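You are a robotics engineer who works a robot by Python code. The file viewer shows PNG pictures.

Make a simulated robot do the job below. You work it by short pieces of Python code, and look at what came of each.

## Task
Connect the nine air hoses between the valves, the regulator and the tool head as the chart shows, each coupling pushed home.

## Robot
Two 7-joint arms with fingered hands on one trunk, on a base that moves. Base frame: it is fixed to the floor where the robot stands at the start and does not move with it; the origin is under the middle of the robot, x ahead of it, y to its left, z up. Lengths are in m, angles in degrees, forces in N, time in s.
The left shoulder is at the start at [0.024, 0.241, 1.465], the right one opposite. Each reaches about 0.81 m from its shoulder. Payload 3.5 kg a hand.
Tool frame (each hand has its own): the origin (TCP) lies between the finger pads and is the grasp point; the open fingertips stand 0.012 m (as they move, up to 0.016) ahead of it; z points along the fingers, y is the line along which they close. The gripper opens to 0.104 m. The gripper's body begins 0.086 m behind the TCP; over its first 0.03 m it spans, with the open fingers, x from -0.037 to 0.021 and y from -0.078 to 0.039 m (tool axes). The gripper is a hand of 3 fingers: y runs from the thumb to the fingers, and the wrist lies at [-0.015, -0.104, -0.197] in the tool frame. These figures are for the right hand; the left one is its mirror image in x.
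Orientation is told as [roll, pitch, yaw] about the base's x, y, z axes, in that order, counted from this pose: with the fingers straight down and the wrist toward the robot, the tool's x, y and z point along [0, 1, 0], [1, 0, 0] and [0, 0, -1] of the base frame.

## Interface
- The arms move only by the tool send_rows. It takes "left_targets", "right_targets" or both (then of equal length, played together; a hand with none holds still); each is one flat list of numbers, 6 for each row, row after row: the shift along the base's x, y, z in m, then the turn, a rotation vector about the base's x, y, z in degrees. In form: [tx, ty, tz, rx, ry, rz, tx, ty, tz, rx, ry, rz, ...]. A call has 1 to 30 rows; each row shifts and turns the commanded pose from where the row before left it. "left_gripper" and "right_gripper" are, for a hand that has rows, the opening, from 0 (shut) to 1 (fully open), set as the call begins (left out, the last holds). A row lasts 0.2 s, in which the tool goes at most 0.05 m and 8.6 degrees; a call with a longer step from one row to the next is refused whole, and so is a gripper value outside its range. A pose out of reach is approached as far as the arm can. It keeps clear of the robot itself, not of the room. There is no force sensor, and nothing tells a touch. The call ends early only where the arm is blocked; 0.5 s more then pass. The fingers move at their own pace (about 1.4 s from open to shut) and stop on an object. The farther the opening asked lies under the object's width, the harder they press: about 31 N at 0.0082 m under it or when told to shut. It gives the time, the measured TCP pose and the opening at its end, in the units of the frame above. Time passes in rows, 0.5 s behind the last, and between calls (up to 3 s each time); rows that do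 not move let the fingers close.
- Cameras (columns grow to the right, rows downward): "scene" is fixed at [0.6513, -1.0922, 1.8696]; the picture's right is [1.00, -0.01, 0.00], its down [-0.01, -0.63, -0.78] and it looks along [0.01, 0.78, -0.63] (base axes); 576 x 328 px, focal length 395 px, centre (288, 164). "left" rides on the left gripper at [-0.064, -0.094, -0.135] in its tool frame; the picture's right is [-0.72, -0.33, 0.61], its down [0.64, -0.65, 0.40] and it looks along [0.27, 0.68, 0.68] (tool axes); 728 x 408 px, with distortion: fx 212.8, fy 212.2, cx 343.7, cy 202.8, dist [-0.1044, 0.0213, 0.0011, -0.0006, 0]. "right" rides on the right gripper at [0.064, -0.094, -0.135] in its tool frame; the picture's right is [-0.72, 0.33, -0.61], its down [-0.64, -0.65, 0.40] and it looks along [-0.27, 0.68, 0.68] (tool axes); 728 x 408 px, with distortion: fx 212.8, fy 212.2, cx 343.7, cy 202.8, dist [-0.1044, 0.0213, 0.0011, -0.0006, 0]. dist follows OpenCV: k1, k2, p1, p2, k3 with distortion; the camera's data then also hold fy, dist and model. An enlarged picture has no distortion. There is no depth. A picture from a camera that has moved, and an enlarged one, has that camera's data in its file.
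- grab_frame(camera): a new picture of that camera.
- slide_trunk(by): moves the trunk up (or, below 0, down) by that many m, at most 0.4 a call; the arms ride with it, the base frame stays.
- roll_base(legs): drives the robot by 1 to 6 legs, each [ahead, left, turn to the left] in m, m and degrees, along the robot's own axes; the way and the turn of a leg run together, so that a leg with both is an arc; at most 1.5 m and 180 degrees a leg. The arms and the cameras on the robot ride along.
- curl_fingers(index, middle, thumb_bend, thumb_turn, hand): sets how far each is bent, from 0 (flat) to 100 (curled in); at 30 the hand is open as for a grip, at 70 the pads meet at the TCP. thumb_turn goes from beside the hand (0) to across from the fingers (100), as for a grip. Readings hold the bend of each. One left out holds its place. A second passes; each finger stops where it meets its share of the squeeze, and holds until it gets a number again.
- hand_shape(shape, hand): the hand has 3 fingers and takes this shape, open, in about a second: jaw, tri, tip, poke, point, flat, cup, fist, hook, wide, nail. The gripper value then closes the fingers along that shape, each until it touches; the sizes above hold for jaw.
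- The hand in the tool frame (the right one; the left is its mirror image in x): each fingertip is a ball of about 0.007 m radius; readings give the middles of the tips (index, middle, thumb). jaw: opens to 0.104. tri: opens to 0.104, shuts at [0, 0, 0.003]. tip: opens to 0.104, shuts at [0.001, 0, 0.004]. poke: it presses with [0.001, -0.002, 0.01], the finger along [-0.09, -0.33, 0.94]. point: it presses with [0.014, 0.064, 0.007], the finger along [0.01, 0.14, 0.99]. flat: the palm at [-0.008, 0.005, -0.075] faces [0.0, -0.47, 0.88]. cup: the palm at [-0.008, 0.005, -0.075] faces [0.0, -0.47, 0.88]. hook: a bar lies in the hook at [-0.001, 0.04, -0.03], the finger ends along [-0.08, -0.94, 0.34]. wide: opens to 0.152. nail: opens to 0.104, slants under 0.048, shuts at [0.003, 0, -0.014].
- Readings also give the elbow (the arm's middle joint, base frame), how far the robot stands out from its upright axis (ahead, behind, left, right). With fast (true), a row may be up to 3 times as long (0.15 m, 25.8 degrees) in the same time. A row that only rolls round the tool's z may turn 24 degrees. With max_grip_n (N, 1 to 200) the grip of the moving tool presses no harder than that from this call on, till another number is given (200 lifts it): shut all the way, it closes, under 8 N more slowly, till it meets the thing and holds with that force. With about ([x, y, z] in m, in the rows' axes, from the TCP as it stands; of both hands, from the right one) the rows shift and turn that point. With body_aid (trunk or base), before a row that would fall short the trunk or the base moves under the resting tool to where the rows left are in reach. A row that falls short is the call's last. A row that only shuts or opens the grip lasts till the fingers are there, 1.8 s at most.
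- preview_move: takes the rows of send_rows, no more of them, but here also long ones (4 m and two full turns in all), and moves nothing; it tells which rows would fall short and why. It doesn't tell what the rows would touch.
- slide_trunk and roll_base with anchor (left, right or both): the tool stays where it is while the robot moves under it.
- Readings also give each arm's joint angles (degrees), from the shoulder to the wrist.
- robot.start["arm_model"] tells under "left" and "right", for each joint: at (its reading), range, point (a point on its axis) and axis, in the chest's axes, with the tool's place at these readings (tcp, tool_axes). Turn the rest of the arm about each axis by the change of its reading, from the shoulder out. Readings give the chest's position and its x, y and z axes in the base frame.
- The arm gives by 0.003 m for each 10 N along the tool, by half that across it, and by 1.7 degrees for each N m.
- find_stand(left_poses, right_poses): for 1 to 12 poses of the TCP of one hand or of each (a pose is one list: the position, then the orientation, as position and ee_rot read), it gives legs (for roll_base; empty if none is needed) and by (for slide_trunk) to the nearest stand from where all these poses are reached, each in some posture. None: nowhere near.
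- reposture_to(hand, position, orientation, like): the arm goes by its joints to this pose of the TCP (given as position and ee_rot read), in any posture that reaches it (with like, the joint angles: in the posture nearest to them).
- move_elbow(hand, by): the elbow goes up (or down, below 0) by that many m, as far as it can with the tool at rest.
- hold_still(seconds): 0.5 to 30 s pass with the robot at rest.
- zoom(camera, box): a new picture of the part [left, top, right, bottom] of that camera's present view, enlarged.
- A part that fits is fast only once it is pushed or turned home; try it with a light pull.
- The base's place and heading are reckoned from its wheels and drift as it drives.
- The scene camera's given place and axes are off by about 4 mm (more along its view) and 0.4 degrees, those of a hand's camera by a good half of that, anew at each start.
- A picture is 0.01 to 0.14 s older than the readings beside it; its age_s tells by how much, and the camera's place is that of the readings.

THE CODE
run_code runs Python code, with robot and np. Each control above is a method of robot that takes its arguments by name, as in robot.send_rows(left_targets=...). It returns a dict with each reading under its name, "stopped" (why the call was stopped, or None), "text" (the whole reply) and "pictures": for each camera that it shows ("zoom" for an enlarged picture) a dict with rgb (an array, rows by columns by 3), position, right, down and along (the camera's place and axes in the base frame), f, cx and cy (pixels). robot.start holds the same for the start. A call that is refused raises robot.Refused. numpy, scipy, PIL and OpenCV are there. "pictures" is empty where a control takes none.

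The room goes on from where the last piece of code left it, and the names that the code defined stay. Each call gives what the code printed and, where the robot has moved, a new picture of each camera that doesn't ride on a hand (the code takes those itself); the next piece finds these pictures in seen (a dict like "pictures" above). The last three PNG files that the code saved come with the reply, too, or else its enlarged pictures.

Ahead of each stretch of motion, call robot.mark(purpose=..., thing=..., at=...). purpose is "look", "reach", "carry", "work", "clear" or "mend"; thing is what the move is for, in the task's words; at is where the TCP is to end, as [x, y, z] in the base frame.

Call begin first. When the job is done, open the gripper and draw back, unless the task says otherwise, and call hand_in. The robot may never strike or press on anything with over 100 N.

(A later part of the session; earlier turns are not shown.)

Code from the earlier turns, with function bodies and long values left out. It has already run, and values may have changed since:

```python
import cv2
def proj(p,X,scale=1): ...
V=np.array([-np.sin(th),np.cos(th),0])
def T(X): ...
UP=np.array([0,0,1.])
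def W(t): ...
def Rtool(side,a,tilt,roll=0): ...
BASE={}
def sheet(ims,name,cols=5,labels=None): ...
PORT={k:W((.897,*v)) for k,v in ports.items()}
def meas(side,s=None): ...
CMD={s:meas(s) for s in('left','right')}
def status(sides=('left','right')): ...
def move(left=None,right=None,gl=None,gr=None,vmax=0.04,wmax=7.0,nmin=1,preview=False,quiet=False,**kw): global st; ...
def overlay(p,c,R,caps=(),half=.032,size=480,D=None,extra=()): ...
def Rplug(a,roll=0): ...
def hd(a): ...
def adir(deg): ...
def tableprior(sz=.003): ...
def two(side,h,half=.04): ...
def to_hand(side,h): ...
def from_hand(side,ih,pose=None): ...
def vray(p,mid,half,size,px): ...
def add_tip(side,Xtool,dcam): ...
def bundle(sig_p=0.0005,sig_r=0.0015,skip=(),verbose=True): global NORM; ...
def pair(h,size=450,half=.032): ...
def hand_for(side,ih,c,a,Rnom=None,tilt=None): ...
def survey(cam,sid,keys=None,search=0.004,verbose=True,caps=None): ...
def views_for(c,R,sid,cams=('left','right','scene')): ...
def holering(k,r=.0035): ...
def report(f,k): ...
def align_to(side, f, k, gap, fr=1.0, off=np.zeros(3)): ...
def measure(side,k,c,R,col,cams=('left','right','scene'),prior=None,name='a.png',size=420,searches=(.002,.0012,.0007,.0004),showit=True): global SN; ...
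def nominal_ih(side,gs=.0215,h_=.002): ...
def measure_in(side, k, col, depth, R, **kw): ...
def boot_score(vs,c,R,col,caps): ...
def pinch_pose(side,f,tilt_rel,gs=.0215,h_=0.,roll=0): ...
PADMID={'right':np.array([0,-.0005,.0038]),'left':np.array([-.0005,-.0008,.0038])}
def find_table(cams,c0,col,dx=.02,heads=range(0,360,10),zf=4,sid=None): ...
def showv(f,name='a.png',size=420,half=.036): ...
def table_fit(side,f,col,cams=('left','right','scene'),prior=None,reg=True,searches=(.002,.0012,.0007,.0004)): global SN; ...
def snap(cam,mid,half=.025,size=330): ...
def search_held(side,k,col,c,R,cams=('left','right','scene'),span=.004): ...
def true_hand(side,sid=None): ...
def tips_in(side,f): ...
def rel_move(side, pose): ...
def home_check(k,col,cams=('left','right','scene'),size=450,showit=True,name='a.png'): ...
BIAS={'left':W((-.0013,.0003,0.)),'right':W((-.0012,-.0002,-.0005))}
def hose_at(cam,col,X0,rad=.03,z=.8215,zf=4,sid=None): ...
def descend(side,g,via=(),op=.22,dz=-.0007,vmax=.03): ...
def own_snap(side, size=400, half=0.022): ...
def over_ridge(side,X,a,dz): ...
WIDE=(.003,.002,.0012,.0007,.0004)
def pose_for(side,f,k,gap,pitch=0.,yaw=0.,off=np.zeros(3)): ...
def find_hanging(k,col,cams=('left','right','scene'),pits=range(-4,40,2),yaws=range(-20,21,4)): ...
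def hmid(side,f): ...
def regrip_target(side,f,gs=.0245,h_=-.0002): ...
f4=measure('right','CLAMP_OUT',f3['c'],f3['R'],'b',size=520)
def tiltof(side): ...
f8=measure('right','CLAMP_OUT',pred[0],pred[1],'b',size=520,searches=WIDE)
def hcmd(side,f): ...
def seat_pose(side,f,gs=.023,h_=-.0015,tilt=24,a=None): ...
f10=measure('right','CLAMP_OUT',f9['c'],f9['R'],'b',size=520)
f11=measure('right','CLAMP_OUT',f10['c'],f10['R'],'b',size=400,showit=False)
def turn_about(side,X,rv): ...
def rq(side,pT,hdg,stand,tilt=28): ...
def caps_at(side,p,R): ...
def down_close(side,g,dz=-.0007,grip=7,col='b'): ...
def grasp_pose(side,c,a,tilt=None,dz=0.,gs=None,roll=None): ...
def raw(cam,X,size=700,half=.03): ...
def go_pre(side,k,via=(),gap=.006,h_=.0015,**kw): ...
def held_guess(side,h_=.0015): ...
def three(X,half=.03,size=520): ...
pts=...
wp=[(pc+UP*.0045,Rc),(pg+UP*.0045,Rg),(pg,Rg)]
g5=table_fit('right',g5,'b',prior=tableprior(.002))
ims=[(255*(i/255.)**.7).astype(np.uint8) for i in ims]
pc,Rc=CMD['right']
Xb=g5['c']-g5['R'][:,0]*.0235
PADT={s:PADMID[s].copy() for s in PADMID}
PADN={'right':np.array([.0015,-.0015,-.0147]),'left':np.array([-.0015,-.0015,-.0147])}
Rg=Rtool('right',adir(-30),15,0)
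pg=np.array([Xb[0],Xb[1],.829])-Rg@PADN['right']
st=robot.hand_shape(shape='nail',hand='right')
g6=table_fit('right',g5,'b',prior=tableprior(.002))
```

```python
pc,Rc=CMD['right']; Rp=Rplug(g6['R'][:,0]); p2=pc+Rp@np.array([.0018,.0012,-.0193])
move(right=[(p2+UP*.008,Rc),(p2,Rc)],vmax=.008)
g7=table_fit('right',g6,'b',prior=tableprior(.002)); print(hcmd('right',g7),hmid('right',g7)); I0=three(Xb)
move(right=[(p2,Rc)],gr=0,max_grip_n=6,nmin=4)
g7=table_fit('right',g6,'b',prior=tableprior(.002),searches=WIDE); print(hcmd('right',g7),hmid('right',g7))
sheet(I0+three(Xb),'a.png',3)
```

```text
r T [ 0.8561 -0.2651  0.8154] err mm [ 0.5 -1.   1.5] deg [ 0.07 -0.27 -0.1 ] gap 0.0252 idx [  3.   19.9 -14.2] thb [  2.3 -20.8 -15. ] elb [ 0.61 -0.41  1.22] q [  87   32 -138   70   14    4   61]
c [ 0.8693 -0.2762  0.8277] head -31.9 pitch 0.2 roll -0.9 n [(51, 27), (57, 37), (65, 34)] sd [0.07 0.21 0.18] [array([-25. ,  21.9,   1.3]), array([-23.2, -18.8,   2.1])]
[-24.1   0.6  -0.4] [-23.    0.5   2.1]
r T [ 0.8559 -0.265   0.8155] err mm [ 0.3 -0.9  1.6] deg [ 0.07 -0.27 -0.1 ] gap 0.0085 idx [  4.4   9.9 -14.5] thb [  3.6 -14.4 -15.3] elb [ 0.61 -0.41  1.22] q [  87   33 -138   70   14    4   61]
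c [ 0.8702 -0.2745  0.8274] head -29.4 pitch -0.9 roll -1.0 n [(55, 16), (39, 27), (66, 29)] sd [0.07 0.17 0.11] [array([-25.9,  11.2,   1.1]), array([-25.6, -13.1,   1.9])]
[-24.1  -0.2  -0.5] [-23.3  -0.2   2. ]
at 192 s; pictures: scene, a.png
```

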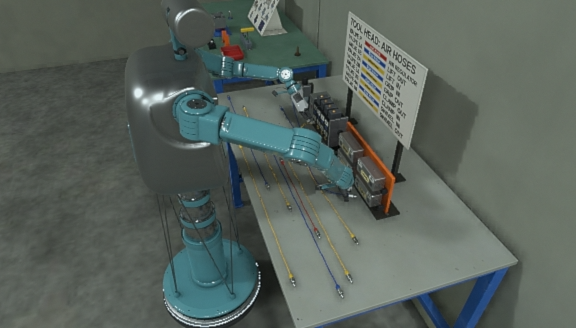

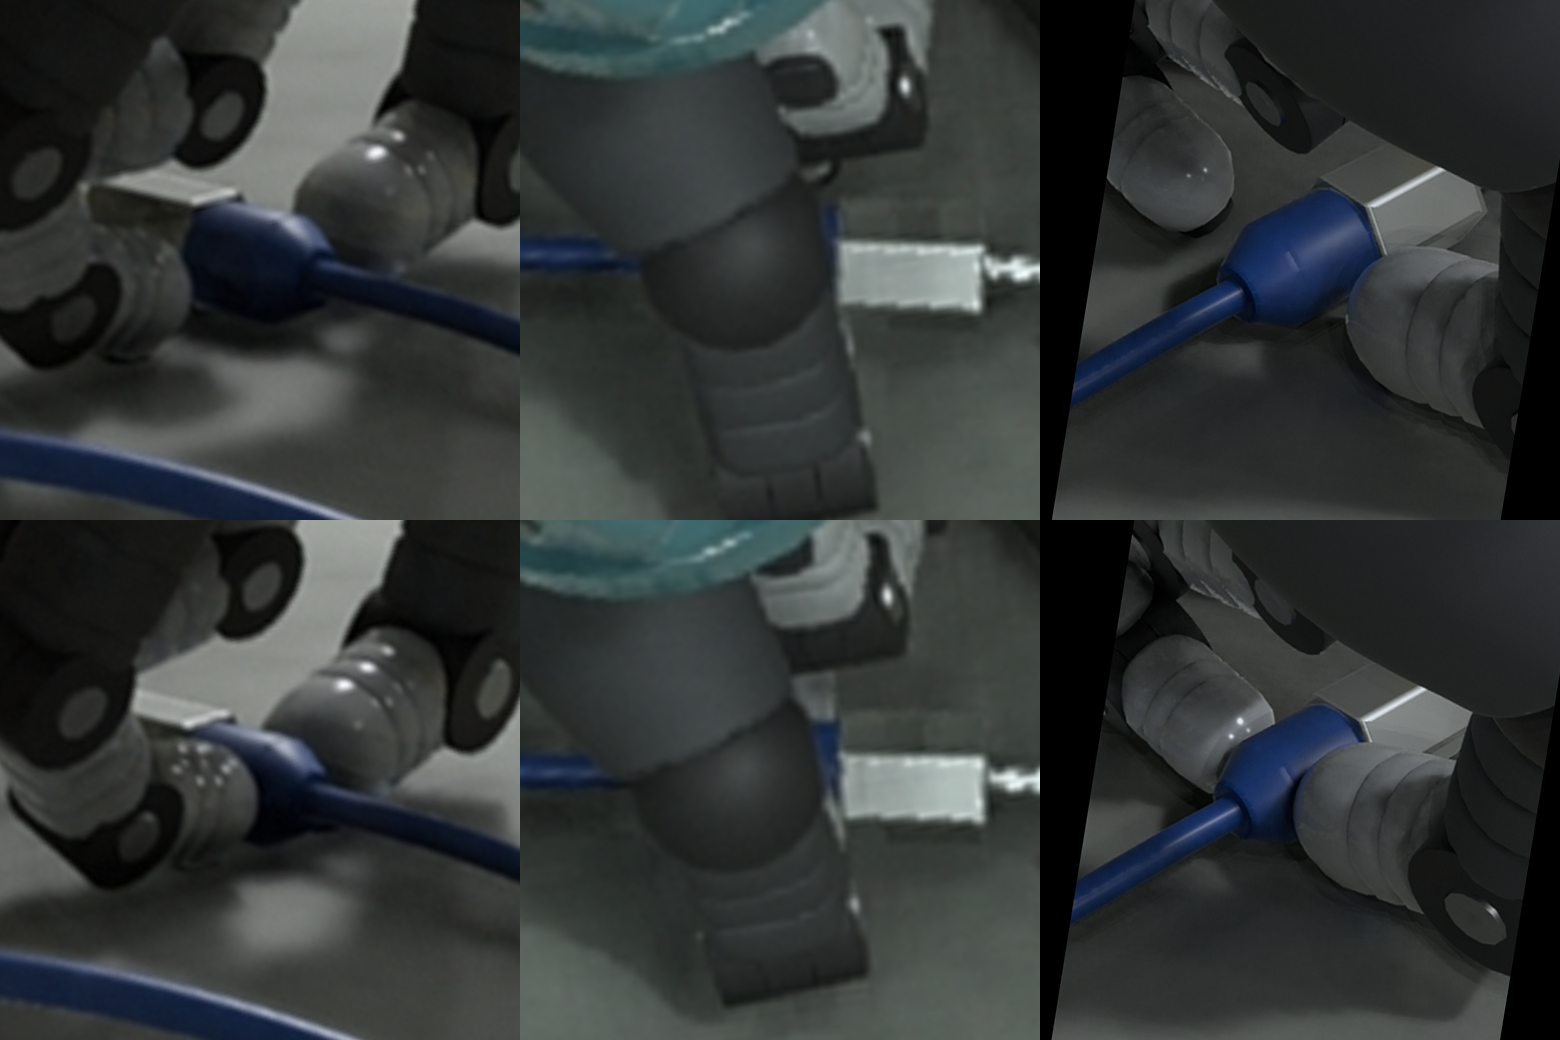

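```python
pc,Rc=CMD['right']; ih=to_hand('right',g7)
move(right=[(pc+UP*.003,Rc)],vmax=.0015,quiet=True)
move(right=[(pc+UP*.012,Rc)],vmax=.004)
c_,R_=from_hand('right',ih)
g8=table_fit('right',dict(c=c_,R=R_),'b',searches=WIDE); print(hcmd('right',g8),hmid('right',g8))
sheet(three(Xb+UP*.01),'a.png',3)
```

```text
r T [ 0.8558 -0.2633  0.8276] err mm [0.2 0.7 1.7] deg [-0.01 -0.22 -0.1 ] gap 0.0084 idx [  2.8  11.3 -11.8] thb [  3.6 -14.4 -15.3] elb [ 0.61 -0.42  1.23] q [  90   33 -139   73   15    4   62]
c [ 0.8692 -0.2755  0.8391] head -33.6 pitch 0.5 roll -5.2 n [(49, 23), (31, 26), (68, 30)] sd [0.07 0.15 0.11] [array([-24.8,  13.1,   0.4]), array([-24.9, -12.6,   3.5])]
[-23.7  -0.6   0.3] [-23.5   0.4   3.5]
at 193 s; pictures: scene, a.png
```

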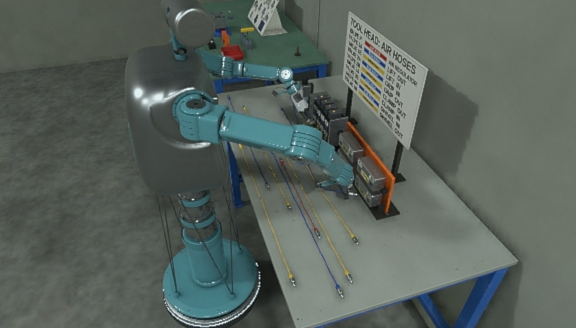

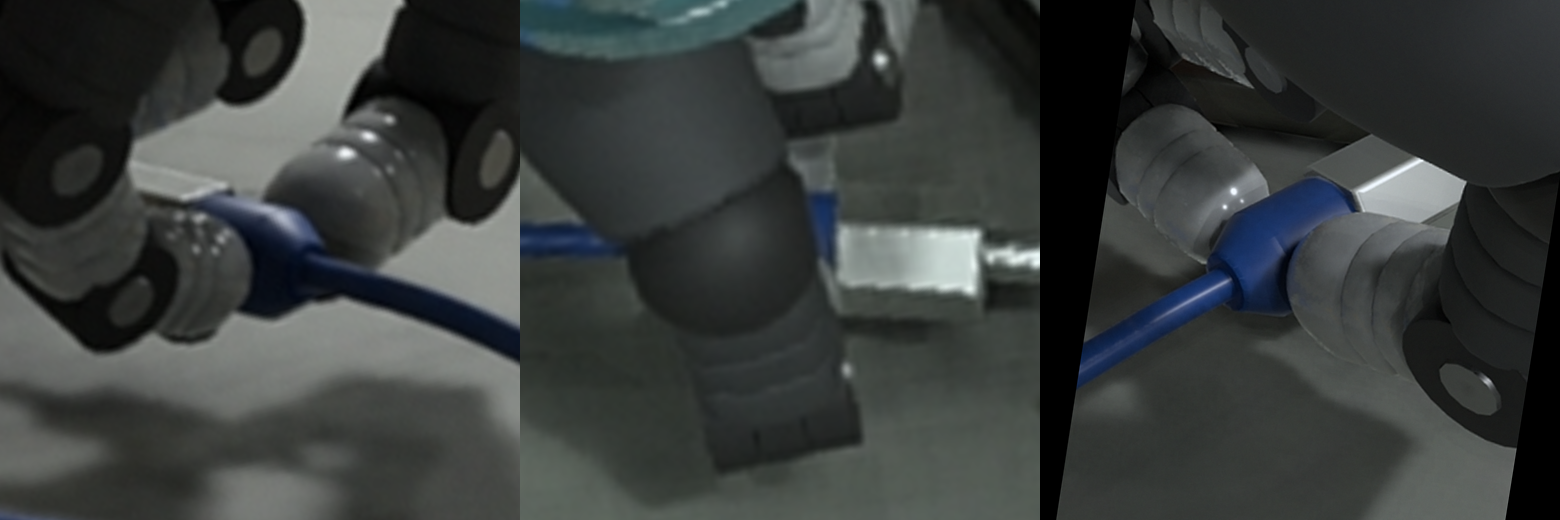

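```python
ih=to_hand('right',g8); pc,Rc=CMD['right']
tg,pred=pose_for('right',g8,'LIFT_OUT',.005,pitch=1)
robot.mark(purpose='carry',thing='blue hose coupling to LIFT OUT',at=[float(x) for x in tg[0]])
print(T(tg[0]),T(pc))
move(right=[tg],vmax=.006,wmax=4.5)
f=measure('right','LIFT_OUT',pred[0],pred[1],'b',searches=WIDE,size=480); print(hmid('right',f),hcmd('right',f))
```

```text
[ 0.8583 -0.2485  0.8458] [ 0.8556 -0.2641  0.8259]
r T [ 0.8594 -0.2495  0.8479] err mm [ 1.1 -1.   2.1] deg [0.17 0.   0.09] gap 0.0085 idx [  2.8  11.3 -11.8] thb [  3.6 -14.4 -15.3] elb [ 0.61 -0.4   1.21] q [  86   30 -130   54  -12   39   59]
LIFT_OUT: tip gap 3.9 lateral -1.76 up -0.21 (sd 0.33 0.12) yaw -1.7 pitch 1.1 n [(72, 29), (36, 26), (24, 11)]
[-23.1  -0.    2.8] [-25.1   0.6   0.7]
at 196 s; pictures: scene, a.png
```

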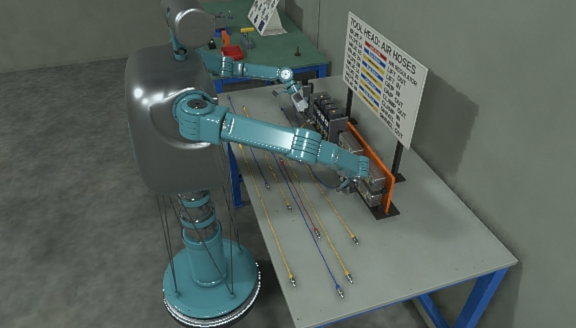

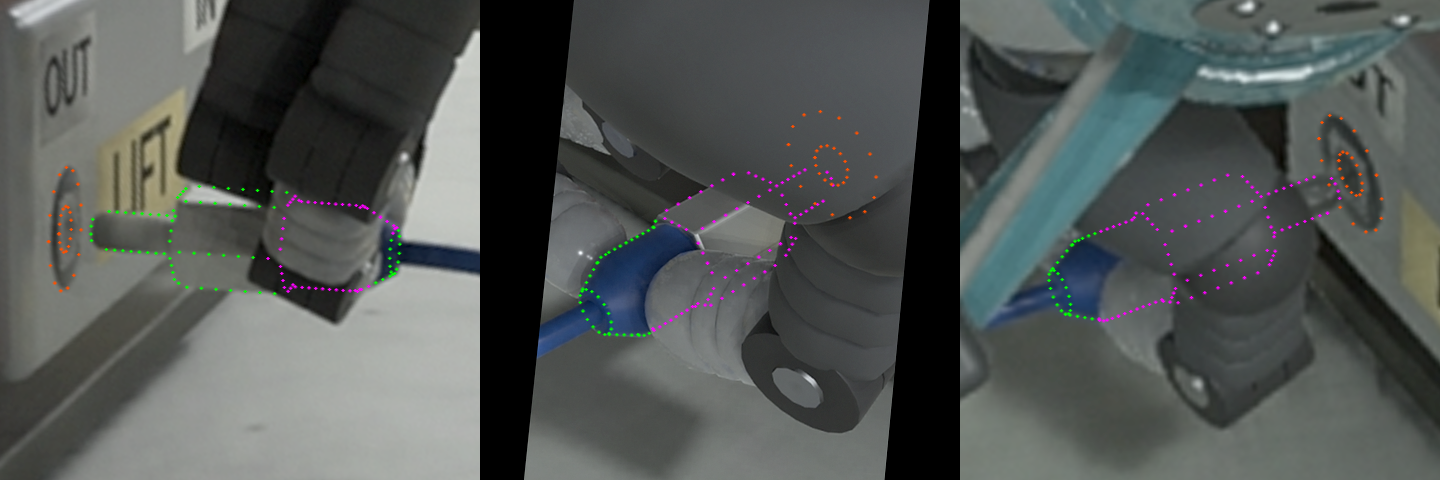

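```python
t1,_=pose_for('right',f,'LIFT_OUT',.0015,pitch=1.5)
t2,pred=pose_for('right',f,'LIFT_OUT',-.0055,pitch=1.5)
robot.mark(purpose='work',thing='blue hose coupling into LIFT OUT',at=[float(x) for x in t2[0]+NORM*.008])
move(right=[t1,t2],vmax=.003,wmax=2)
f=measure_in('right','LIFT_OUT','b',.005,pred[1],size=480); print(hmid('right',f),hcmd('right',f))
```

```text
r T [ 0.8667 -0.2489  0.8464] err mm [-1.  -1.2  0.6] deg [ 0.04  0.08 -0.12] gap 0.0085 idx [  2.8  11.3 -11.8] thb [  3.  -12.5 -14.7] elb [ 0.61 -0.4   1.2 ] q [  83   29 -126   50  -15   42   59]
LIFT_OUT: tip gap -2.9 lateral -1.29 up -0.23 (sd 0.43 0.14) yaw -2.2 pitch 1.3 n [(65, 34), (33, 23), (27, 2)]
[-22.9  -0.1   2.5] [-22.6   0.5   0.7]
at 197 s; pictures: scene, a.png
```

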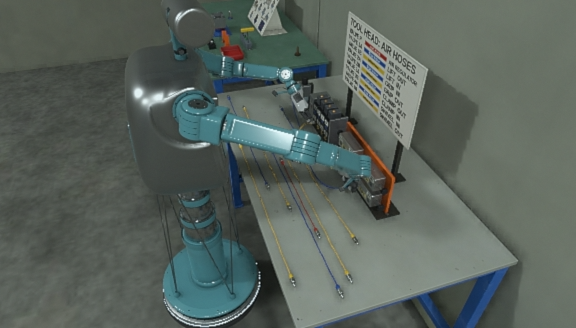

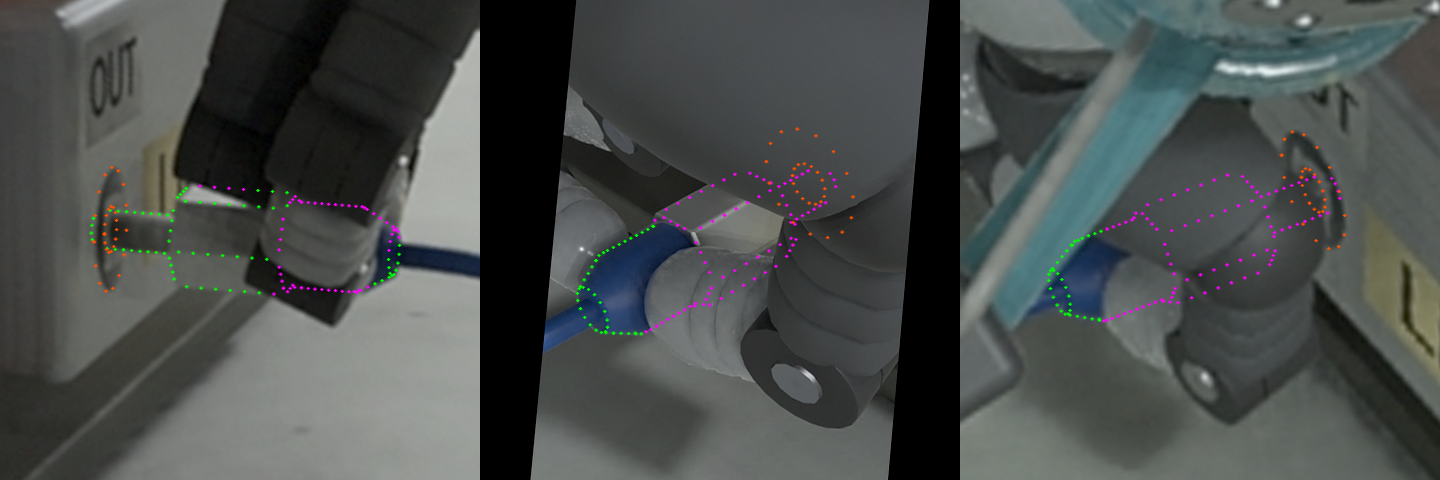

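```python
pc,Rc=CMD['right']
move(right=[(pc+NORM*.0035-UP*.0005,Rc)],vmax=.0018,max_grip_n=13,gr=0)
f=measure_in('right','LIFT_OUT','b',.005,f['R'],size=480); print(hmid('right',f),hcmd('right',f))
```

```text
r T [ 0.8723 -0.2487  0.8463] err mm [ 1.1 -0.9  1. ] deg [ 0.04  0.08 -0.12] gap 0.0071 idx [  4.7   8.8 -14.1] thb [  4.9 -12.8 -14.9] elb [ 0.61 -0.39  1.2 ] q [  83   28 -126   48  -15   43   59]
LIFT_OUT: tip gap -5.4 lateral -0.54 up -0.02 (sd 0.36 0.14) yaw 1.1 pitch 3.2 n [(72, 33), (37, 25), (30, 3)]
[-19.8   0.9   3. ] [-21.5   1.9   1.2]
at 198 s; pictures: scene, a.png
```

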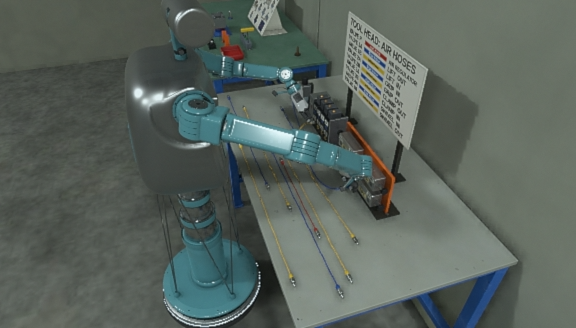

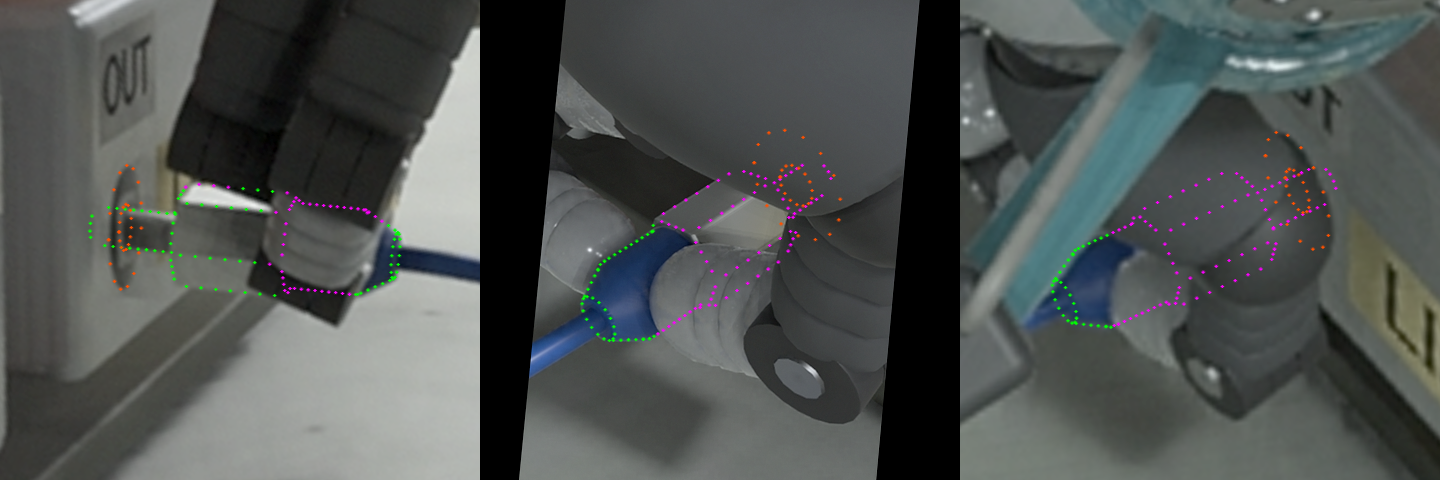

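```python
pc,Rc=CMD['right']
move(right=[(pc-NORM*.0015,Rc)],gr=.2,max_grip_n=200,nmin=2,quiet=True)
st=robot.hand_shape(shape='tip',hand='right'); BASE.clear(); PADMID['right']=PADT['right']; status(['right'])
f=measure('right','LIFT_OUT',f['c'],f['R'],'b',size=480,searches=WIDE); print(hmid('right',f),hcmd('right',f))
```

```text
r T [ 0.8701 -0.2483  0.8465] err mm [ 0.4 -0.5  1.2] deg [ 0.04  0.08 -0.12] gap 0.0947 idx [-0.6 55.7  2.3] thb [  0.4 -58.6   1.9] elb [ 0.61 -0.39  1.2 ] q [  83   28 -126   48  -15   43   59]
LIFT_OUT: tip gap -6.1 lateral 0.02 up 0.28 (sd 0.22 0.12) yaw -0.4 pitch 4.6 n [(59, 25), (114, 45), (47, 10)]
[-17.3   0.5 -14.6] [-18.7   1.8 -15.8]
at 201 s; pictures: scene, a.png
```

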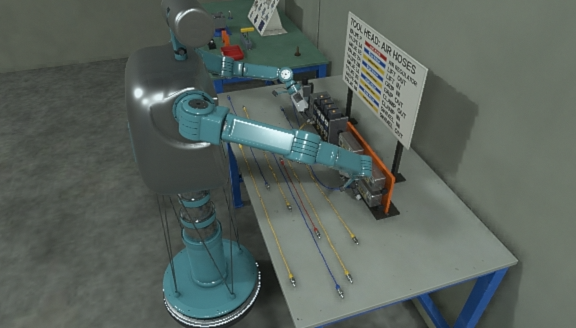

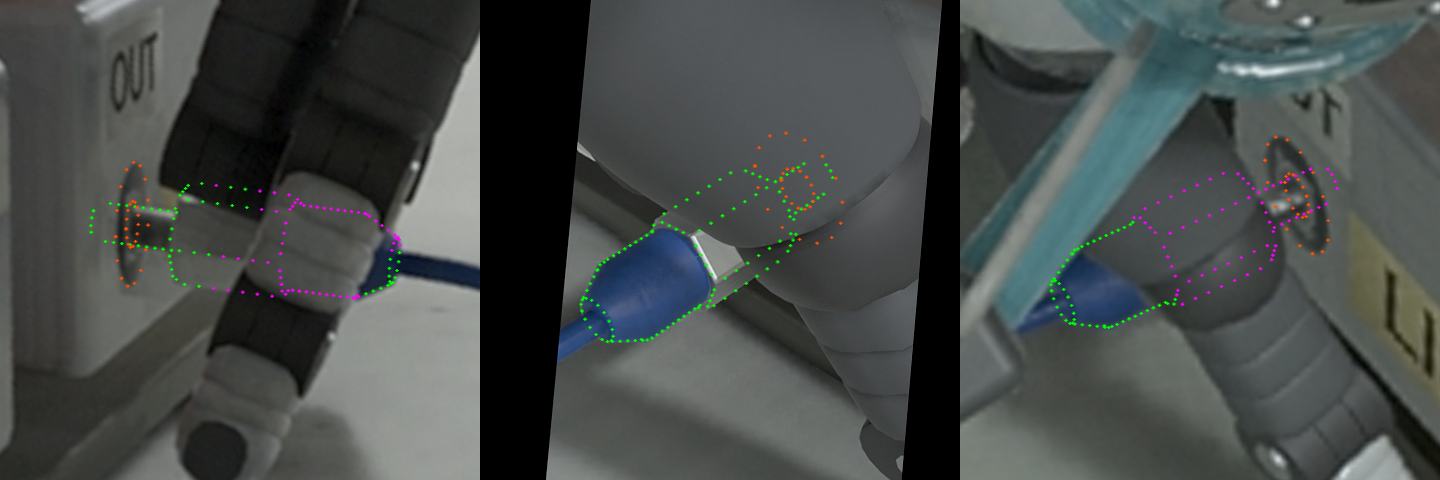

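```python
def nail_sh(side,f,pose=None,ytip=None,verbose=True,rad=.0045):
    # index nail as the other hand's camera sees it, in the plug's axes (mm)
    o='left' if side=='right' else 'right'; q=[v for v in f['vs'] if v['cam']==o][0]
    pp,RR=pose or meas(side); yt=st[side+'_fingertips'][0][1] if ytip is None else ytip
    X=pp+RR@np.array([0.0005*(1 if side=='right' else -1),yt+.0062,.008])
    d=X-q['position']; d/=np.linalg.norm(d); n=RR[:,1]; e1=RR[:,0]; e2=RR[:,2]
    s=np.arange(-.012,.01201,.0002); G=X+s[None,:,None]*e1+s[:,None,None]*e2
    uv=proj(q,G.reshape(-1,3)).reshape(len(s),len(s),2).astype(np.float32); im=cv2.remap(q['rgb'],uv[...,0],uv[...,1],cv2.INTER_CUBIC)
    gimg=np.log(im.astype(np.float32).mean(2)+8); k=np.arange(-.0056,.00561,.0002); rr=np.hypot(k[None]/.0039,k[:,None]/.0031)
    tpl=(np.clip((rr-.95)*6,-1,1)).astype(np.float32); msk=(rr<1.42).astype(np.float32); tpl-= (tpl*msk).sum()/msk.sum(); tpl*=msk
    sc=cv2.filter2D(gimg,-1,tpl); m=np.hypot(s[None],s[:,None])<rad; sc[~m]=-1e9; i,j=np.unravel_index(sc.argmax(),sc.shape)
    Xn=X+s[j]*e1+s[i]*e2; pad=Xn-RR[:,2]*.0042; r=Rplug(f['R'][:,0]).T@(pad-f['c'])*1000
    im=(255*(im/255.)**.6).astype(np.uint8); cv2.ellipse(im,(int(j),int(i)),(19,15),0,0,360,(0,255,0),1)
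    if verbose: print('nail offset (x,z) %.1f %.1f score %.0f -> pad s %.1f h %.1f'%(s[j]*1000,s[i]*1000,sc[i,j],r[0],r[2]))
    return r,cv2.resize(im,(360,360))
def seat_pose(side,f,gs=.023,h_=-.0015,tilt=24,yaw=7,bias=None):
    Rp=Rplug(f['R'][:,0]); R=Rtool(side,adir(hd(NORM)+yaw*(1 if side=='right' else -1)),tilt); X=f['c']+Rp@np.array([-gs,0,h_])
    return X-R@PADMID[side]-(BIAS[side] if bias is None else bias),R
BIAS['right']=W((0,-.0008,.001))
tg=seat_pose('right',f,gs=.0235,h_=-.001)
move(right=[tg],gr=.3,vmax=.008,wmax=4,nmin=5,quiet=True)
move(right=[tg],gr=.18,nmin=1)
f=measure('right','LIFT_OUT',f['c'],f['R'],'b',size=360,showit=False); print(hmid('right',f),hcmd('right',f))
r,im=nail_sh('right',f)
# earlier seats for comparison: one that popped, one that held
def old(ff,pT,tilt,y):
    return nail_sh('right',ff,(W(pT),Rtool('right',NORM,tilt)),y)[1]
sheet(f['ims']+[im,old(f8,(0.8595,-0.0795,0.8638),18.5,.0102),old(f10,(0.866,-0.081,0.861),22,.0169),old(f11,(0.866,-0.081,0.861),22,.012),old(f4,(0.86,-0.0787,0.8593),23.7,.009)],'a.png',4)
```

```text
r T [ 0.864  -0.2489  0.8582] err mm [2.  0.1 0.2] deg [ 0.02 -0.2  -0.02] gap 0.0198 idx [ 1.  11.6  2.7] thb [  0.7 -13.5   2.1] elb [ 0.59 -0.43  1.21] q [  84   36 -123   63  -17   32   52]
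LIFT_OUT: tip gap -6.1 lateral -0.23 up 0.31 (sd 0.34 0.14) yaw -2.1 pitch 2.9 n [(72, 33), (47, 30), (22, 3)]
[-22.4  -0.2  -2.1] [-23.5  -0.9  -2.1]
nail offset (x,z) 0.6 -1.8 score 739 -> pad s -26.1 h -1.6
nail offset (x,z) -1.8 -1.0 score 642 -> pad s -23.1 h 2.7
nail offset (x,z) -1.2 -0.6 score 508 -> pad s -22.9 h 0.1
nail offset (x,z) 0.4 -1.2 score 557 -> pad s -24.3 h -0.3
nail offset (x,z) -0.4 -2.0 score 646 -> pad s -23.9 h -2.3
at 203 s; pictures: scene, a.png
```

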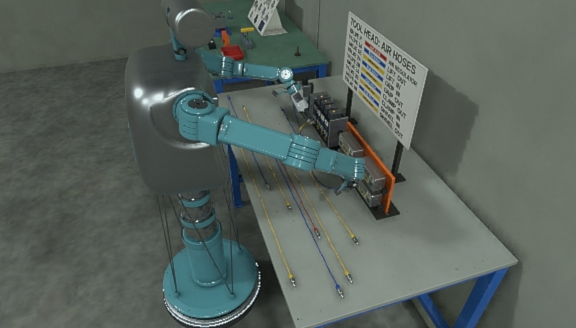

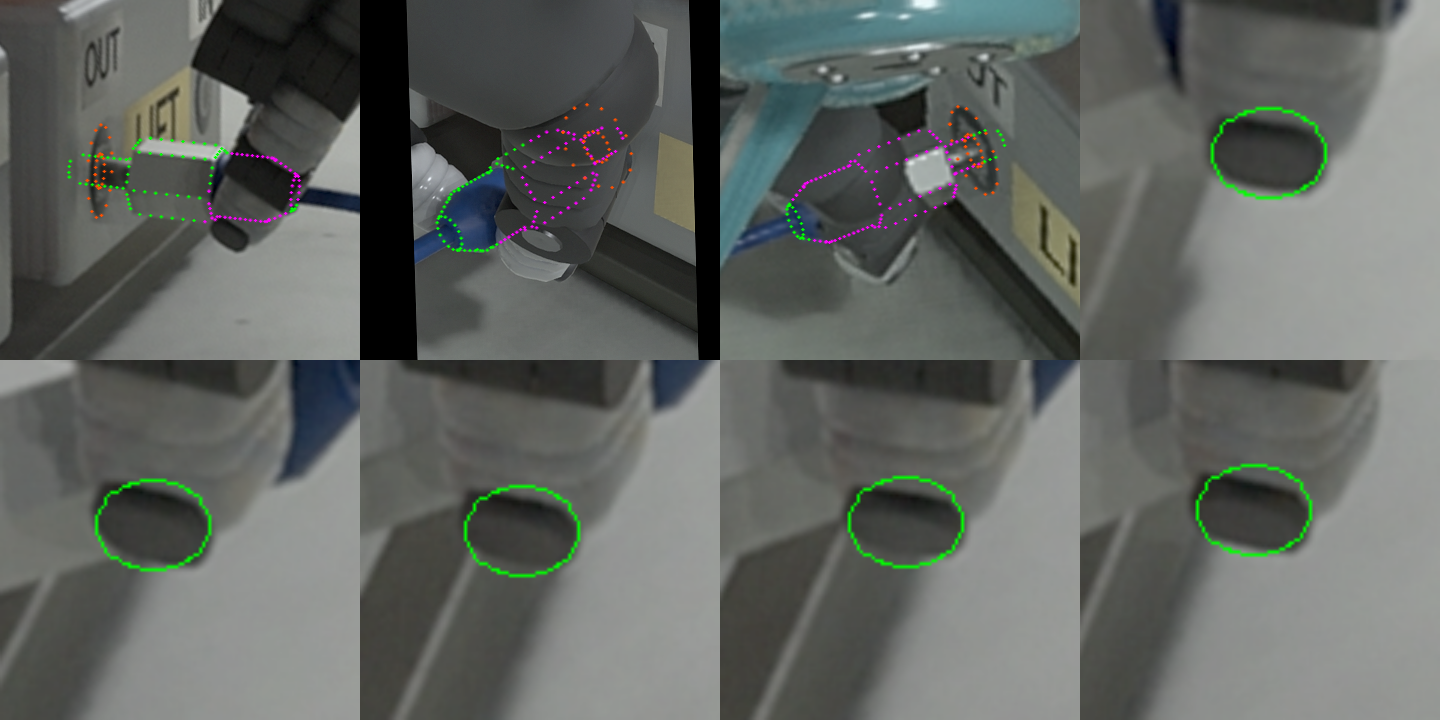

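```python
pc,Rc=CMD['right']
move(right=[(pc,Rc)],gr=0,max_grip_n=22,nmin=1,quiet=True)
move(right=[(pc+NORM*.003+UP*.001-V*.0008,Rc),(pc+NORM*.010+UP*.0012-V*.002,Rc)],vmax=.003)
def look_in(side,k,col,depth=.011):
    f=measure_in(side,k,col,depth,Rplug(NORM),size=400,showit=False); print(hmid(side,f),hcmd(side,f))
    r,im=nail_sh(side,f); sheet(f['ims']+[im],'a.png',4); return f
f=look_in('right','LIFT_OUT','b')
```

```text
r T [ 0.8683 -0.2492  0.8589] err mm [-3.7  1.9 -0.3] deg [0.08 0.21 0.28] gap 0.0155 idx [3.5 9.5 1.5] thb [  2.1 -11.    1.3] elb [ 0.6  -0.42  1.21] q [  84   35 -123   60  -17   35   52]
LIFT_OUT: tip gap -8.0 lateral 0.06 up 0.36 (sd 0.36 0.14) yaw -0.1 pitch 3.0 n [(74, 43), (39, 24), (23, 9)]
[-18.9   1.3  -3.8] [-15.4  -1.9  -1.4]
nail offset (x,z) 3.4 -1.2 score 725 -> pad s -25.2 h -2.7
at 205 s; pictures: scene, a.png
```

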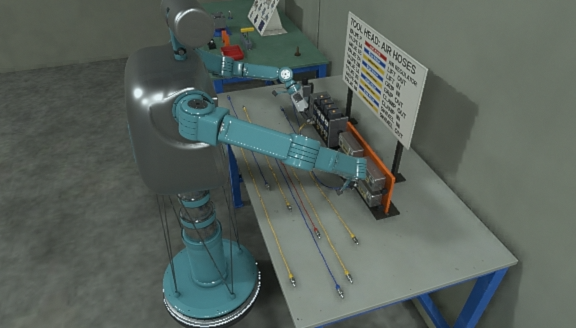

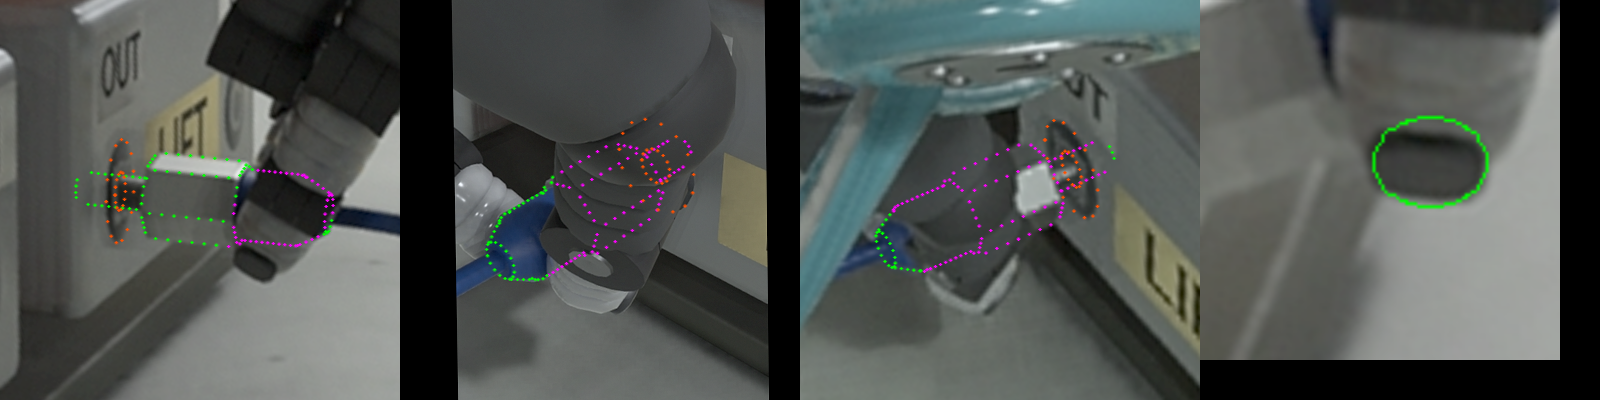

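```python
pc,Rc=CMD['right']
move(right=[(pc+NORM*.002+UP*.0012,Rc),(pc+NORM*.007+UP*.0016-V*.0006,Rc)],vmax=.003)
f=look_in('right','LIFT_OUT','b',.012)
```

```text
r T [ 0.8728 -0.2499  0.8591] err mm [-6.2  1.8 -1.7] deg [0.15 0.42 0.28] gap 0.0148 idx [ 1.7 11.4  3.2] thb [  5.4 -10.4   0.9] elb [ 0.6  -0.42  1.21] q [  84   34 -122   57  -17   36   52]
LIFT_OUT: tip gap -9.8 lateral -0.14 up 0.15 (sd 0.41 0.14) yaw -1.5 pitch -0.5 n [(68, 36), (42, 25), (23, 3)]
[-15.5   0.   -3.5] [-9.9 -2.8 -1.3]
nail offset (x,z) 1.2 -1.6 score 651 -> pad s -21.1 h -3.3
at 206 s; pictures: scene, a.png
```

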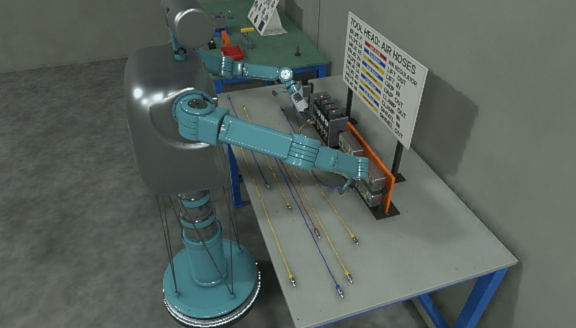

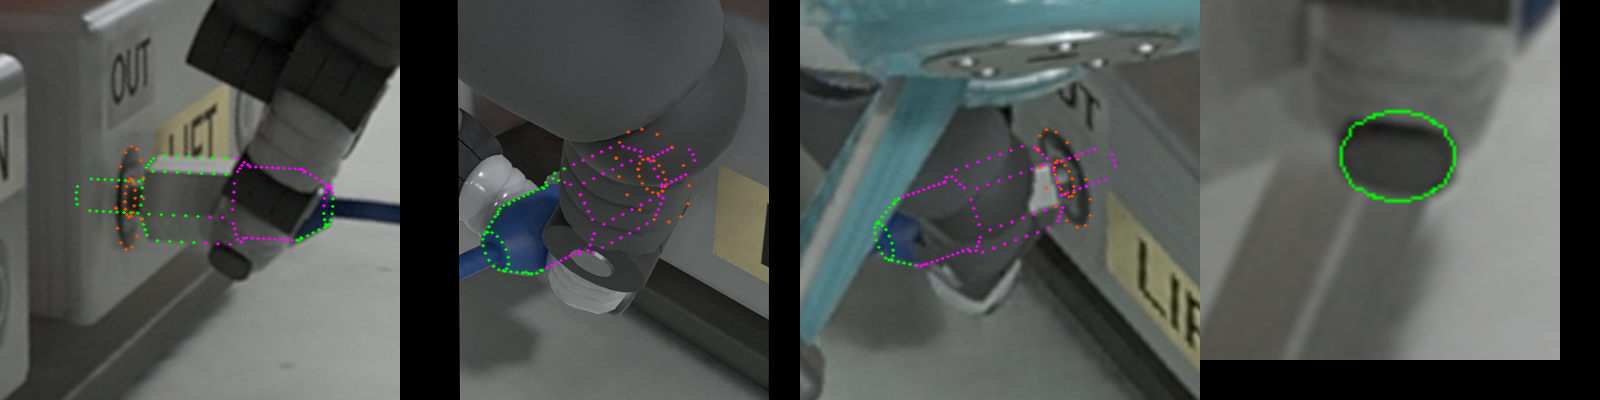

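```python
pc,Rc=CMD['right']
move(right=[(pc+NORM*.003-V*.0008,Rc)],vmax=.002)
f=look_in('right','LIFT_OUT','b',.012)
```

```text
r T [ 0.8763 -0.2516  0.8563] err mm [-5.7  0.9 -4.5] deg [-0.05  0.4   0.28] gap 0.013 idx [2.2 9.1 3.9] thb [ 5.8 -7.2  0.6] elb [ 0.6  -0.41  1.2 ] q [  83   33 -122   55  -16   38   52]
LIFT_OUT: tip gap -9.9 lateral 0.20 up 0.07 (sd 0.41 0.15) yaw -0.6 pitch -3.0 n [(63, 30), (48, 32), (26, 4)]
[-12.7  -1.4  -8.6] [-7.1 -3.5 -2.1]
nail offset (x,z) 0.8 -1.2 score 622 -> pad s -16.4 h -7.6
at 207 s; pictures: scene, a.png
```

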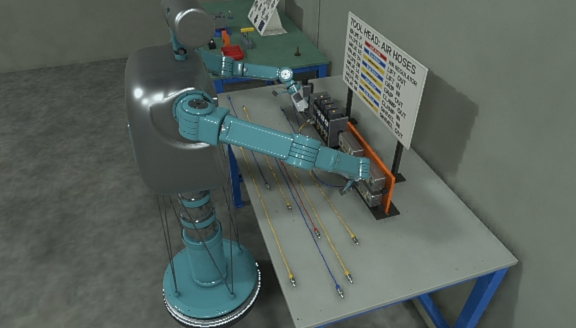

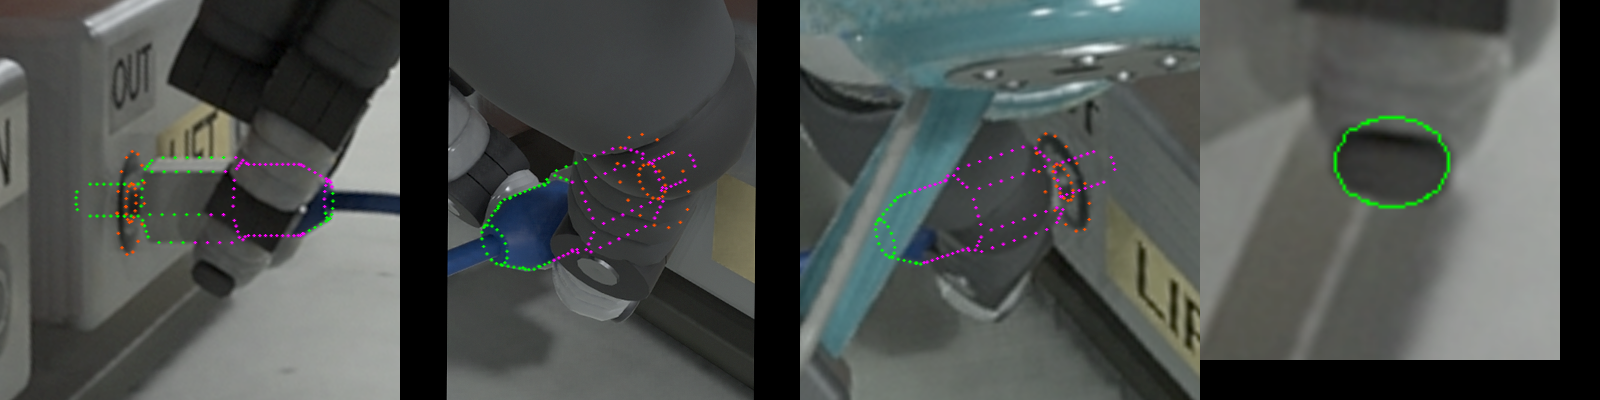

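```python
pc,Rc=CMD['right']
robot.mark(purpose='mend',thing='blue hose coupling at LIFT OUT',at=[float(x) for x in pc-NORM*.015])
move(right=[(pc-NORM*.008+V*.002-UP*.002,Rc)],vmax=.004,quiet=True)
fg=dict(c=PORT['LIFT_OUT']-NORM*.0042,R=Rplug(NORM))
tg=seat_pose('right',fg,gs=.0228,h_=-.0005,bias=W((.001,0,.0003)))
move(right=[(pc-NORM*.011+V*.003-UP*.002,Rc),tg],gr=.2,max_grip_n=200,vmax=.004,nmin=3)
f=look_in('right','LIFT_OUT','b',.01)
```

```text
r T [ 0.8671 -0.2492  0.8624] err mm [1.8 1.  0.4] deg [ 0.02 -0.2  -0.03] gap 0.0236 idx [ 2.6 15.2  2.9] thb [  3.9 -13.9   1. ] elb [ 0.6  -0.43  1.22] q [  85   36 -123   62  -18   33   53]
LIFT_OUT: tip gap -9.8 lateral -0.28 up 0.25 (sd 0.38 0.16) yaw -1.1 pitch -1.6 n [(72, 37), (37, 26), (20, 4)]
[-21.7   1.8  -1.1] [-23.8  -1.2  -1.1]
nail offset (x,z) 1.0 -1.8 score 702 -> pad s -27.2 h -0.8
at 209 s; pictures: scene, a.png
```

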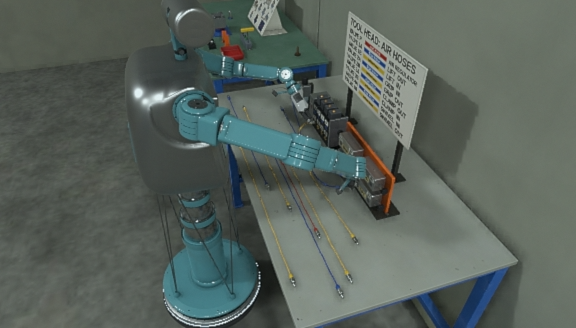

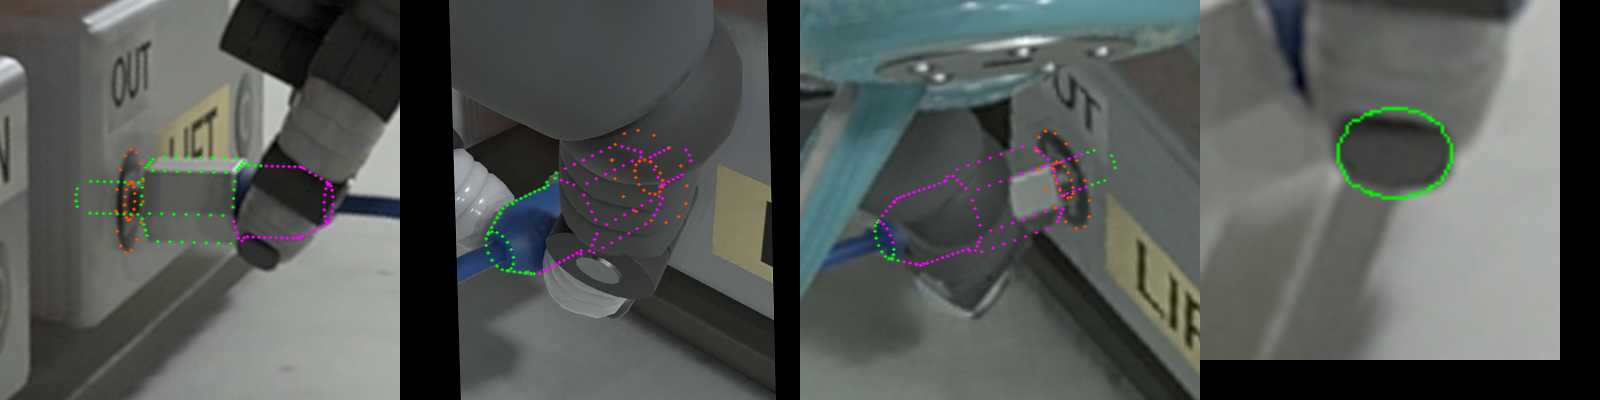

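```python
pc,Rc=CMD['right']; p2=pc+NORM*.004+UP*.0008
robot.mark(purpose='work',thing='blue hose coupling into LIFT OUT',at=[float(x) for x in p2+NORM*.005])
move(right=[(p2,Rc)],vmax=.004,quiet=True)
move(right=[(p2,Rc)],gr=0,max_grip_n=24,nmin=2)
f=look_in('right','LIFT_OUT','b',.01)
```

```text
r T [ 0.871  -0.2498  0.8636] err mm [1.7 0.3 0.8] deg [-0.08 -0.21 -0.03] gap 0.0087 idx [0.8 9.8 5. ] thb [  0.7 -12.1   3. ] elb [ 0.6  -0.42  1.21] q [  85   35 -123   60  -17   34   53]
LIFT_OUT: tip gap -9.8 lateral -0.41 up 0.22 (sd 0.37 0.15) yaw -0.6 pitch -0.5 n [(72, 39), (48, 29), (29, 10)]
[-18.6   0.8   0.2] [-19.9  -0.7   0.5]
nail offset (x,z) -0.6 -0.4 score 664 -> pad s -20.4 h 0.7
at 212 s; pictures: scene, a.png
```

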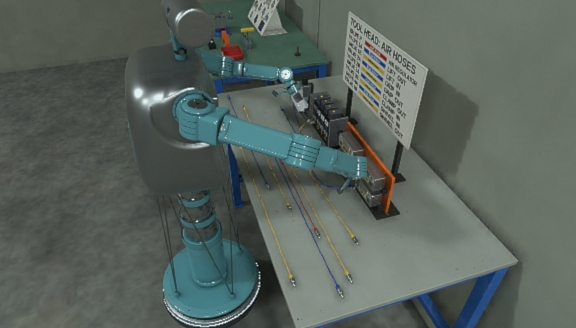

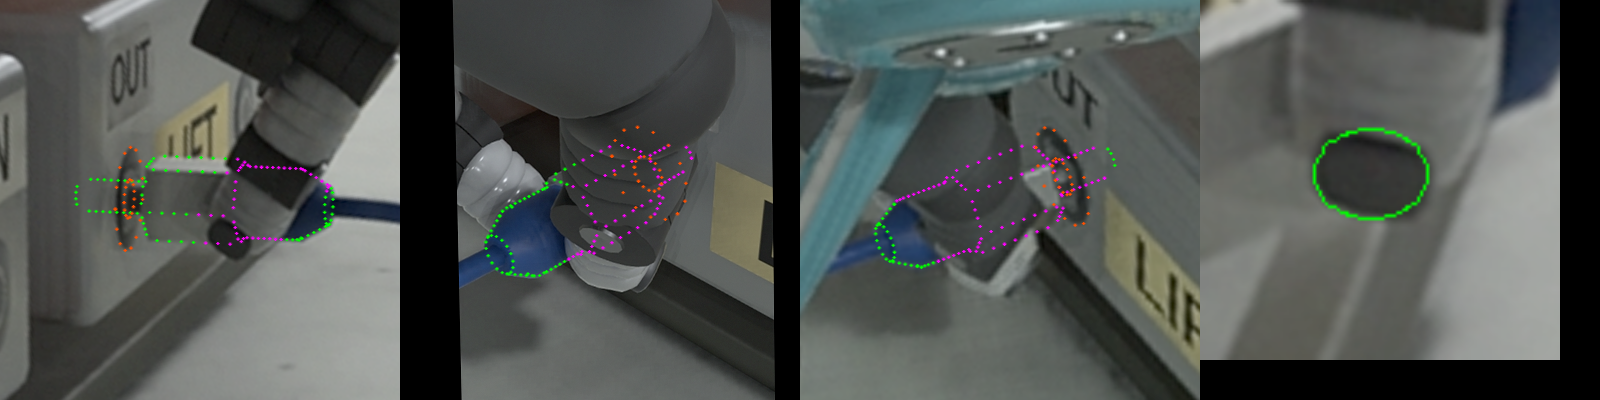

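```python
pc,Rc=CMD['right']
move(right=[(pc+NORM*.008-V*.002-UP*.0003,Rc)],vmax=.003)
f=look_in('right','LIFT_OUT','b',.012)
```

```text
r T [ 0.8723 -0.2514  0.8632] err mm [-5.   0.8  0.7] deg [0.08 0.21 0.37] gap 0.0088 idx [ 0.8 11.3  4. ] thb [  0.7 -12.1   3. ] elb [ 0.6  -0.42  1.21] q [  84   35 -122   58  -17   36   53]
LIFT_OUT: tip gap -9.8 lateral -0.16 up 0.24 (sd 0.33 0.14) yaw 0.4 pitch 1.2 n [(74, 33), (49, 37), (31, 12)]
[-17.1  -0.5   1.3] [-11.9  -2.5   1. ]
nail offset (x,z) -0.2 -0.2 score 666 -> pad s -19.4 h 1.0
at 212 s; pictures: scene, a.png
```

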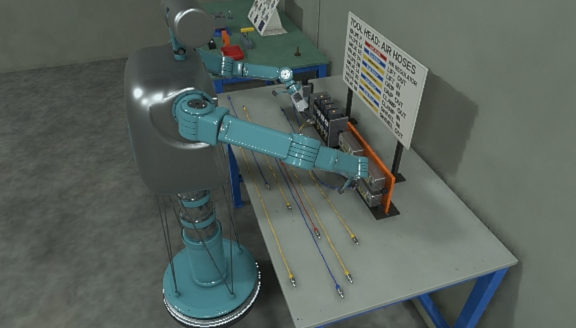

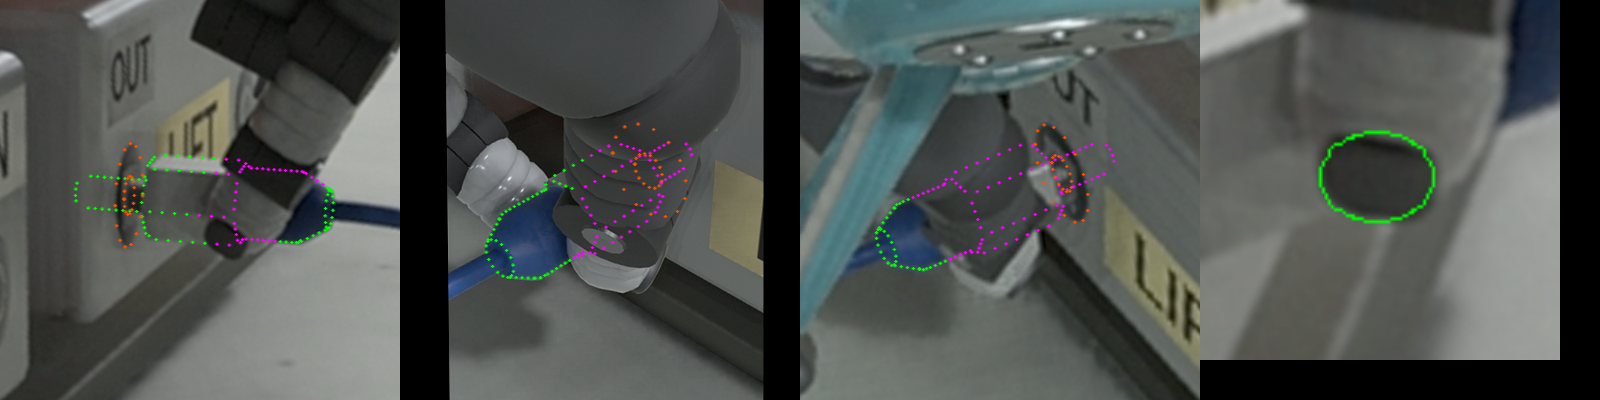

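```python
pc,Rc=CMD['right']
move(right=[(pc+NORM*.004-V*.0007-UP*.0004,Rc)],vmax=.002)
f=look_in('right','LIFT_OUT','b',.012)
```

```text
r T [ 0.8768 -0.2506  0.8622] err mm [-4.4  2.3  0.1] deg [0.08 0.21 0.47] gap 0.0088 idx [ 1.5 10.2  2.7] thb [  1.9 -11.7   3.5] elb [ 0.6  -0.42  1.21] q [  84   34 -122   56  -17   37   52]
LIFT_OUT: tip gap -13.6 lateral -0.08 up 0.31 (sd 0.37 0.17) yaw -0.2 pitch 1.9 n [(74, 34), (48, 30), (31, 3)]
[-15.8  -1.1   0.2] [-11.6  -3.5   0.8]
nail offset (x,z) -0.2 -0.8 score 714 -> pad s -19.0 h 0.8
at 213 s; pictures: scene, a.png
```

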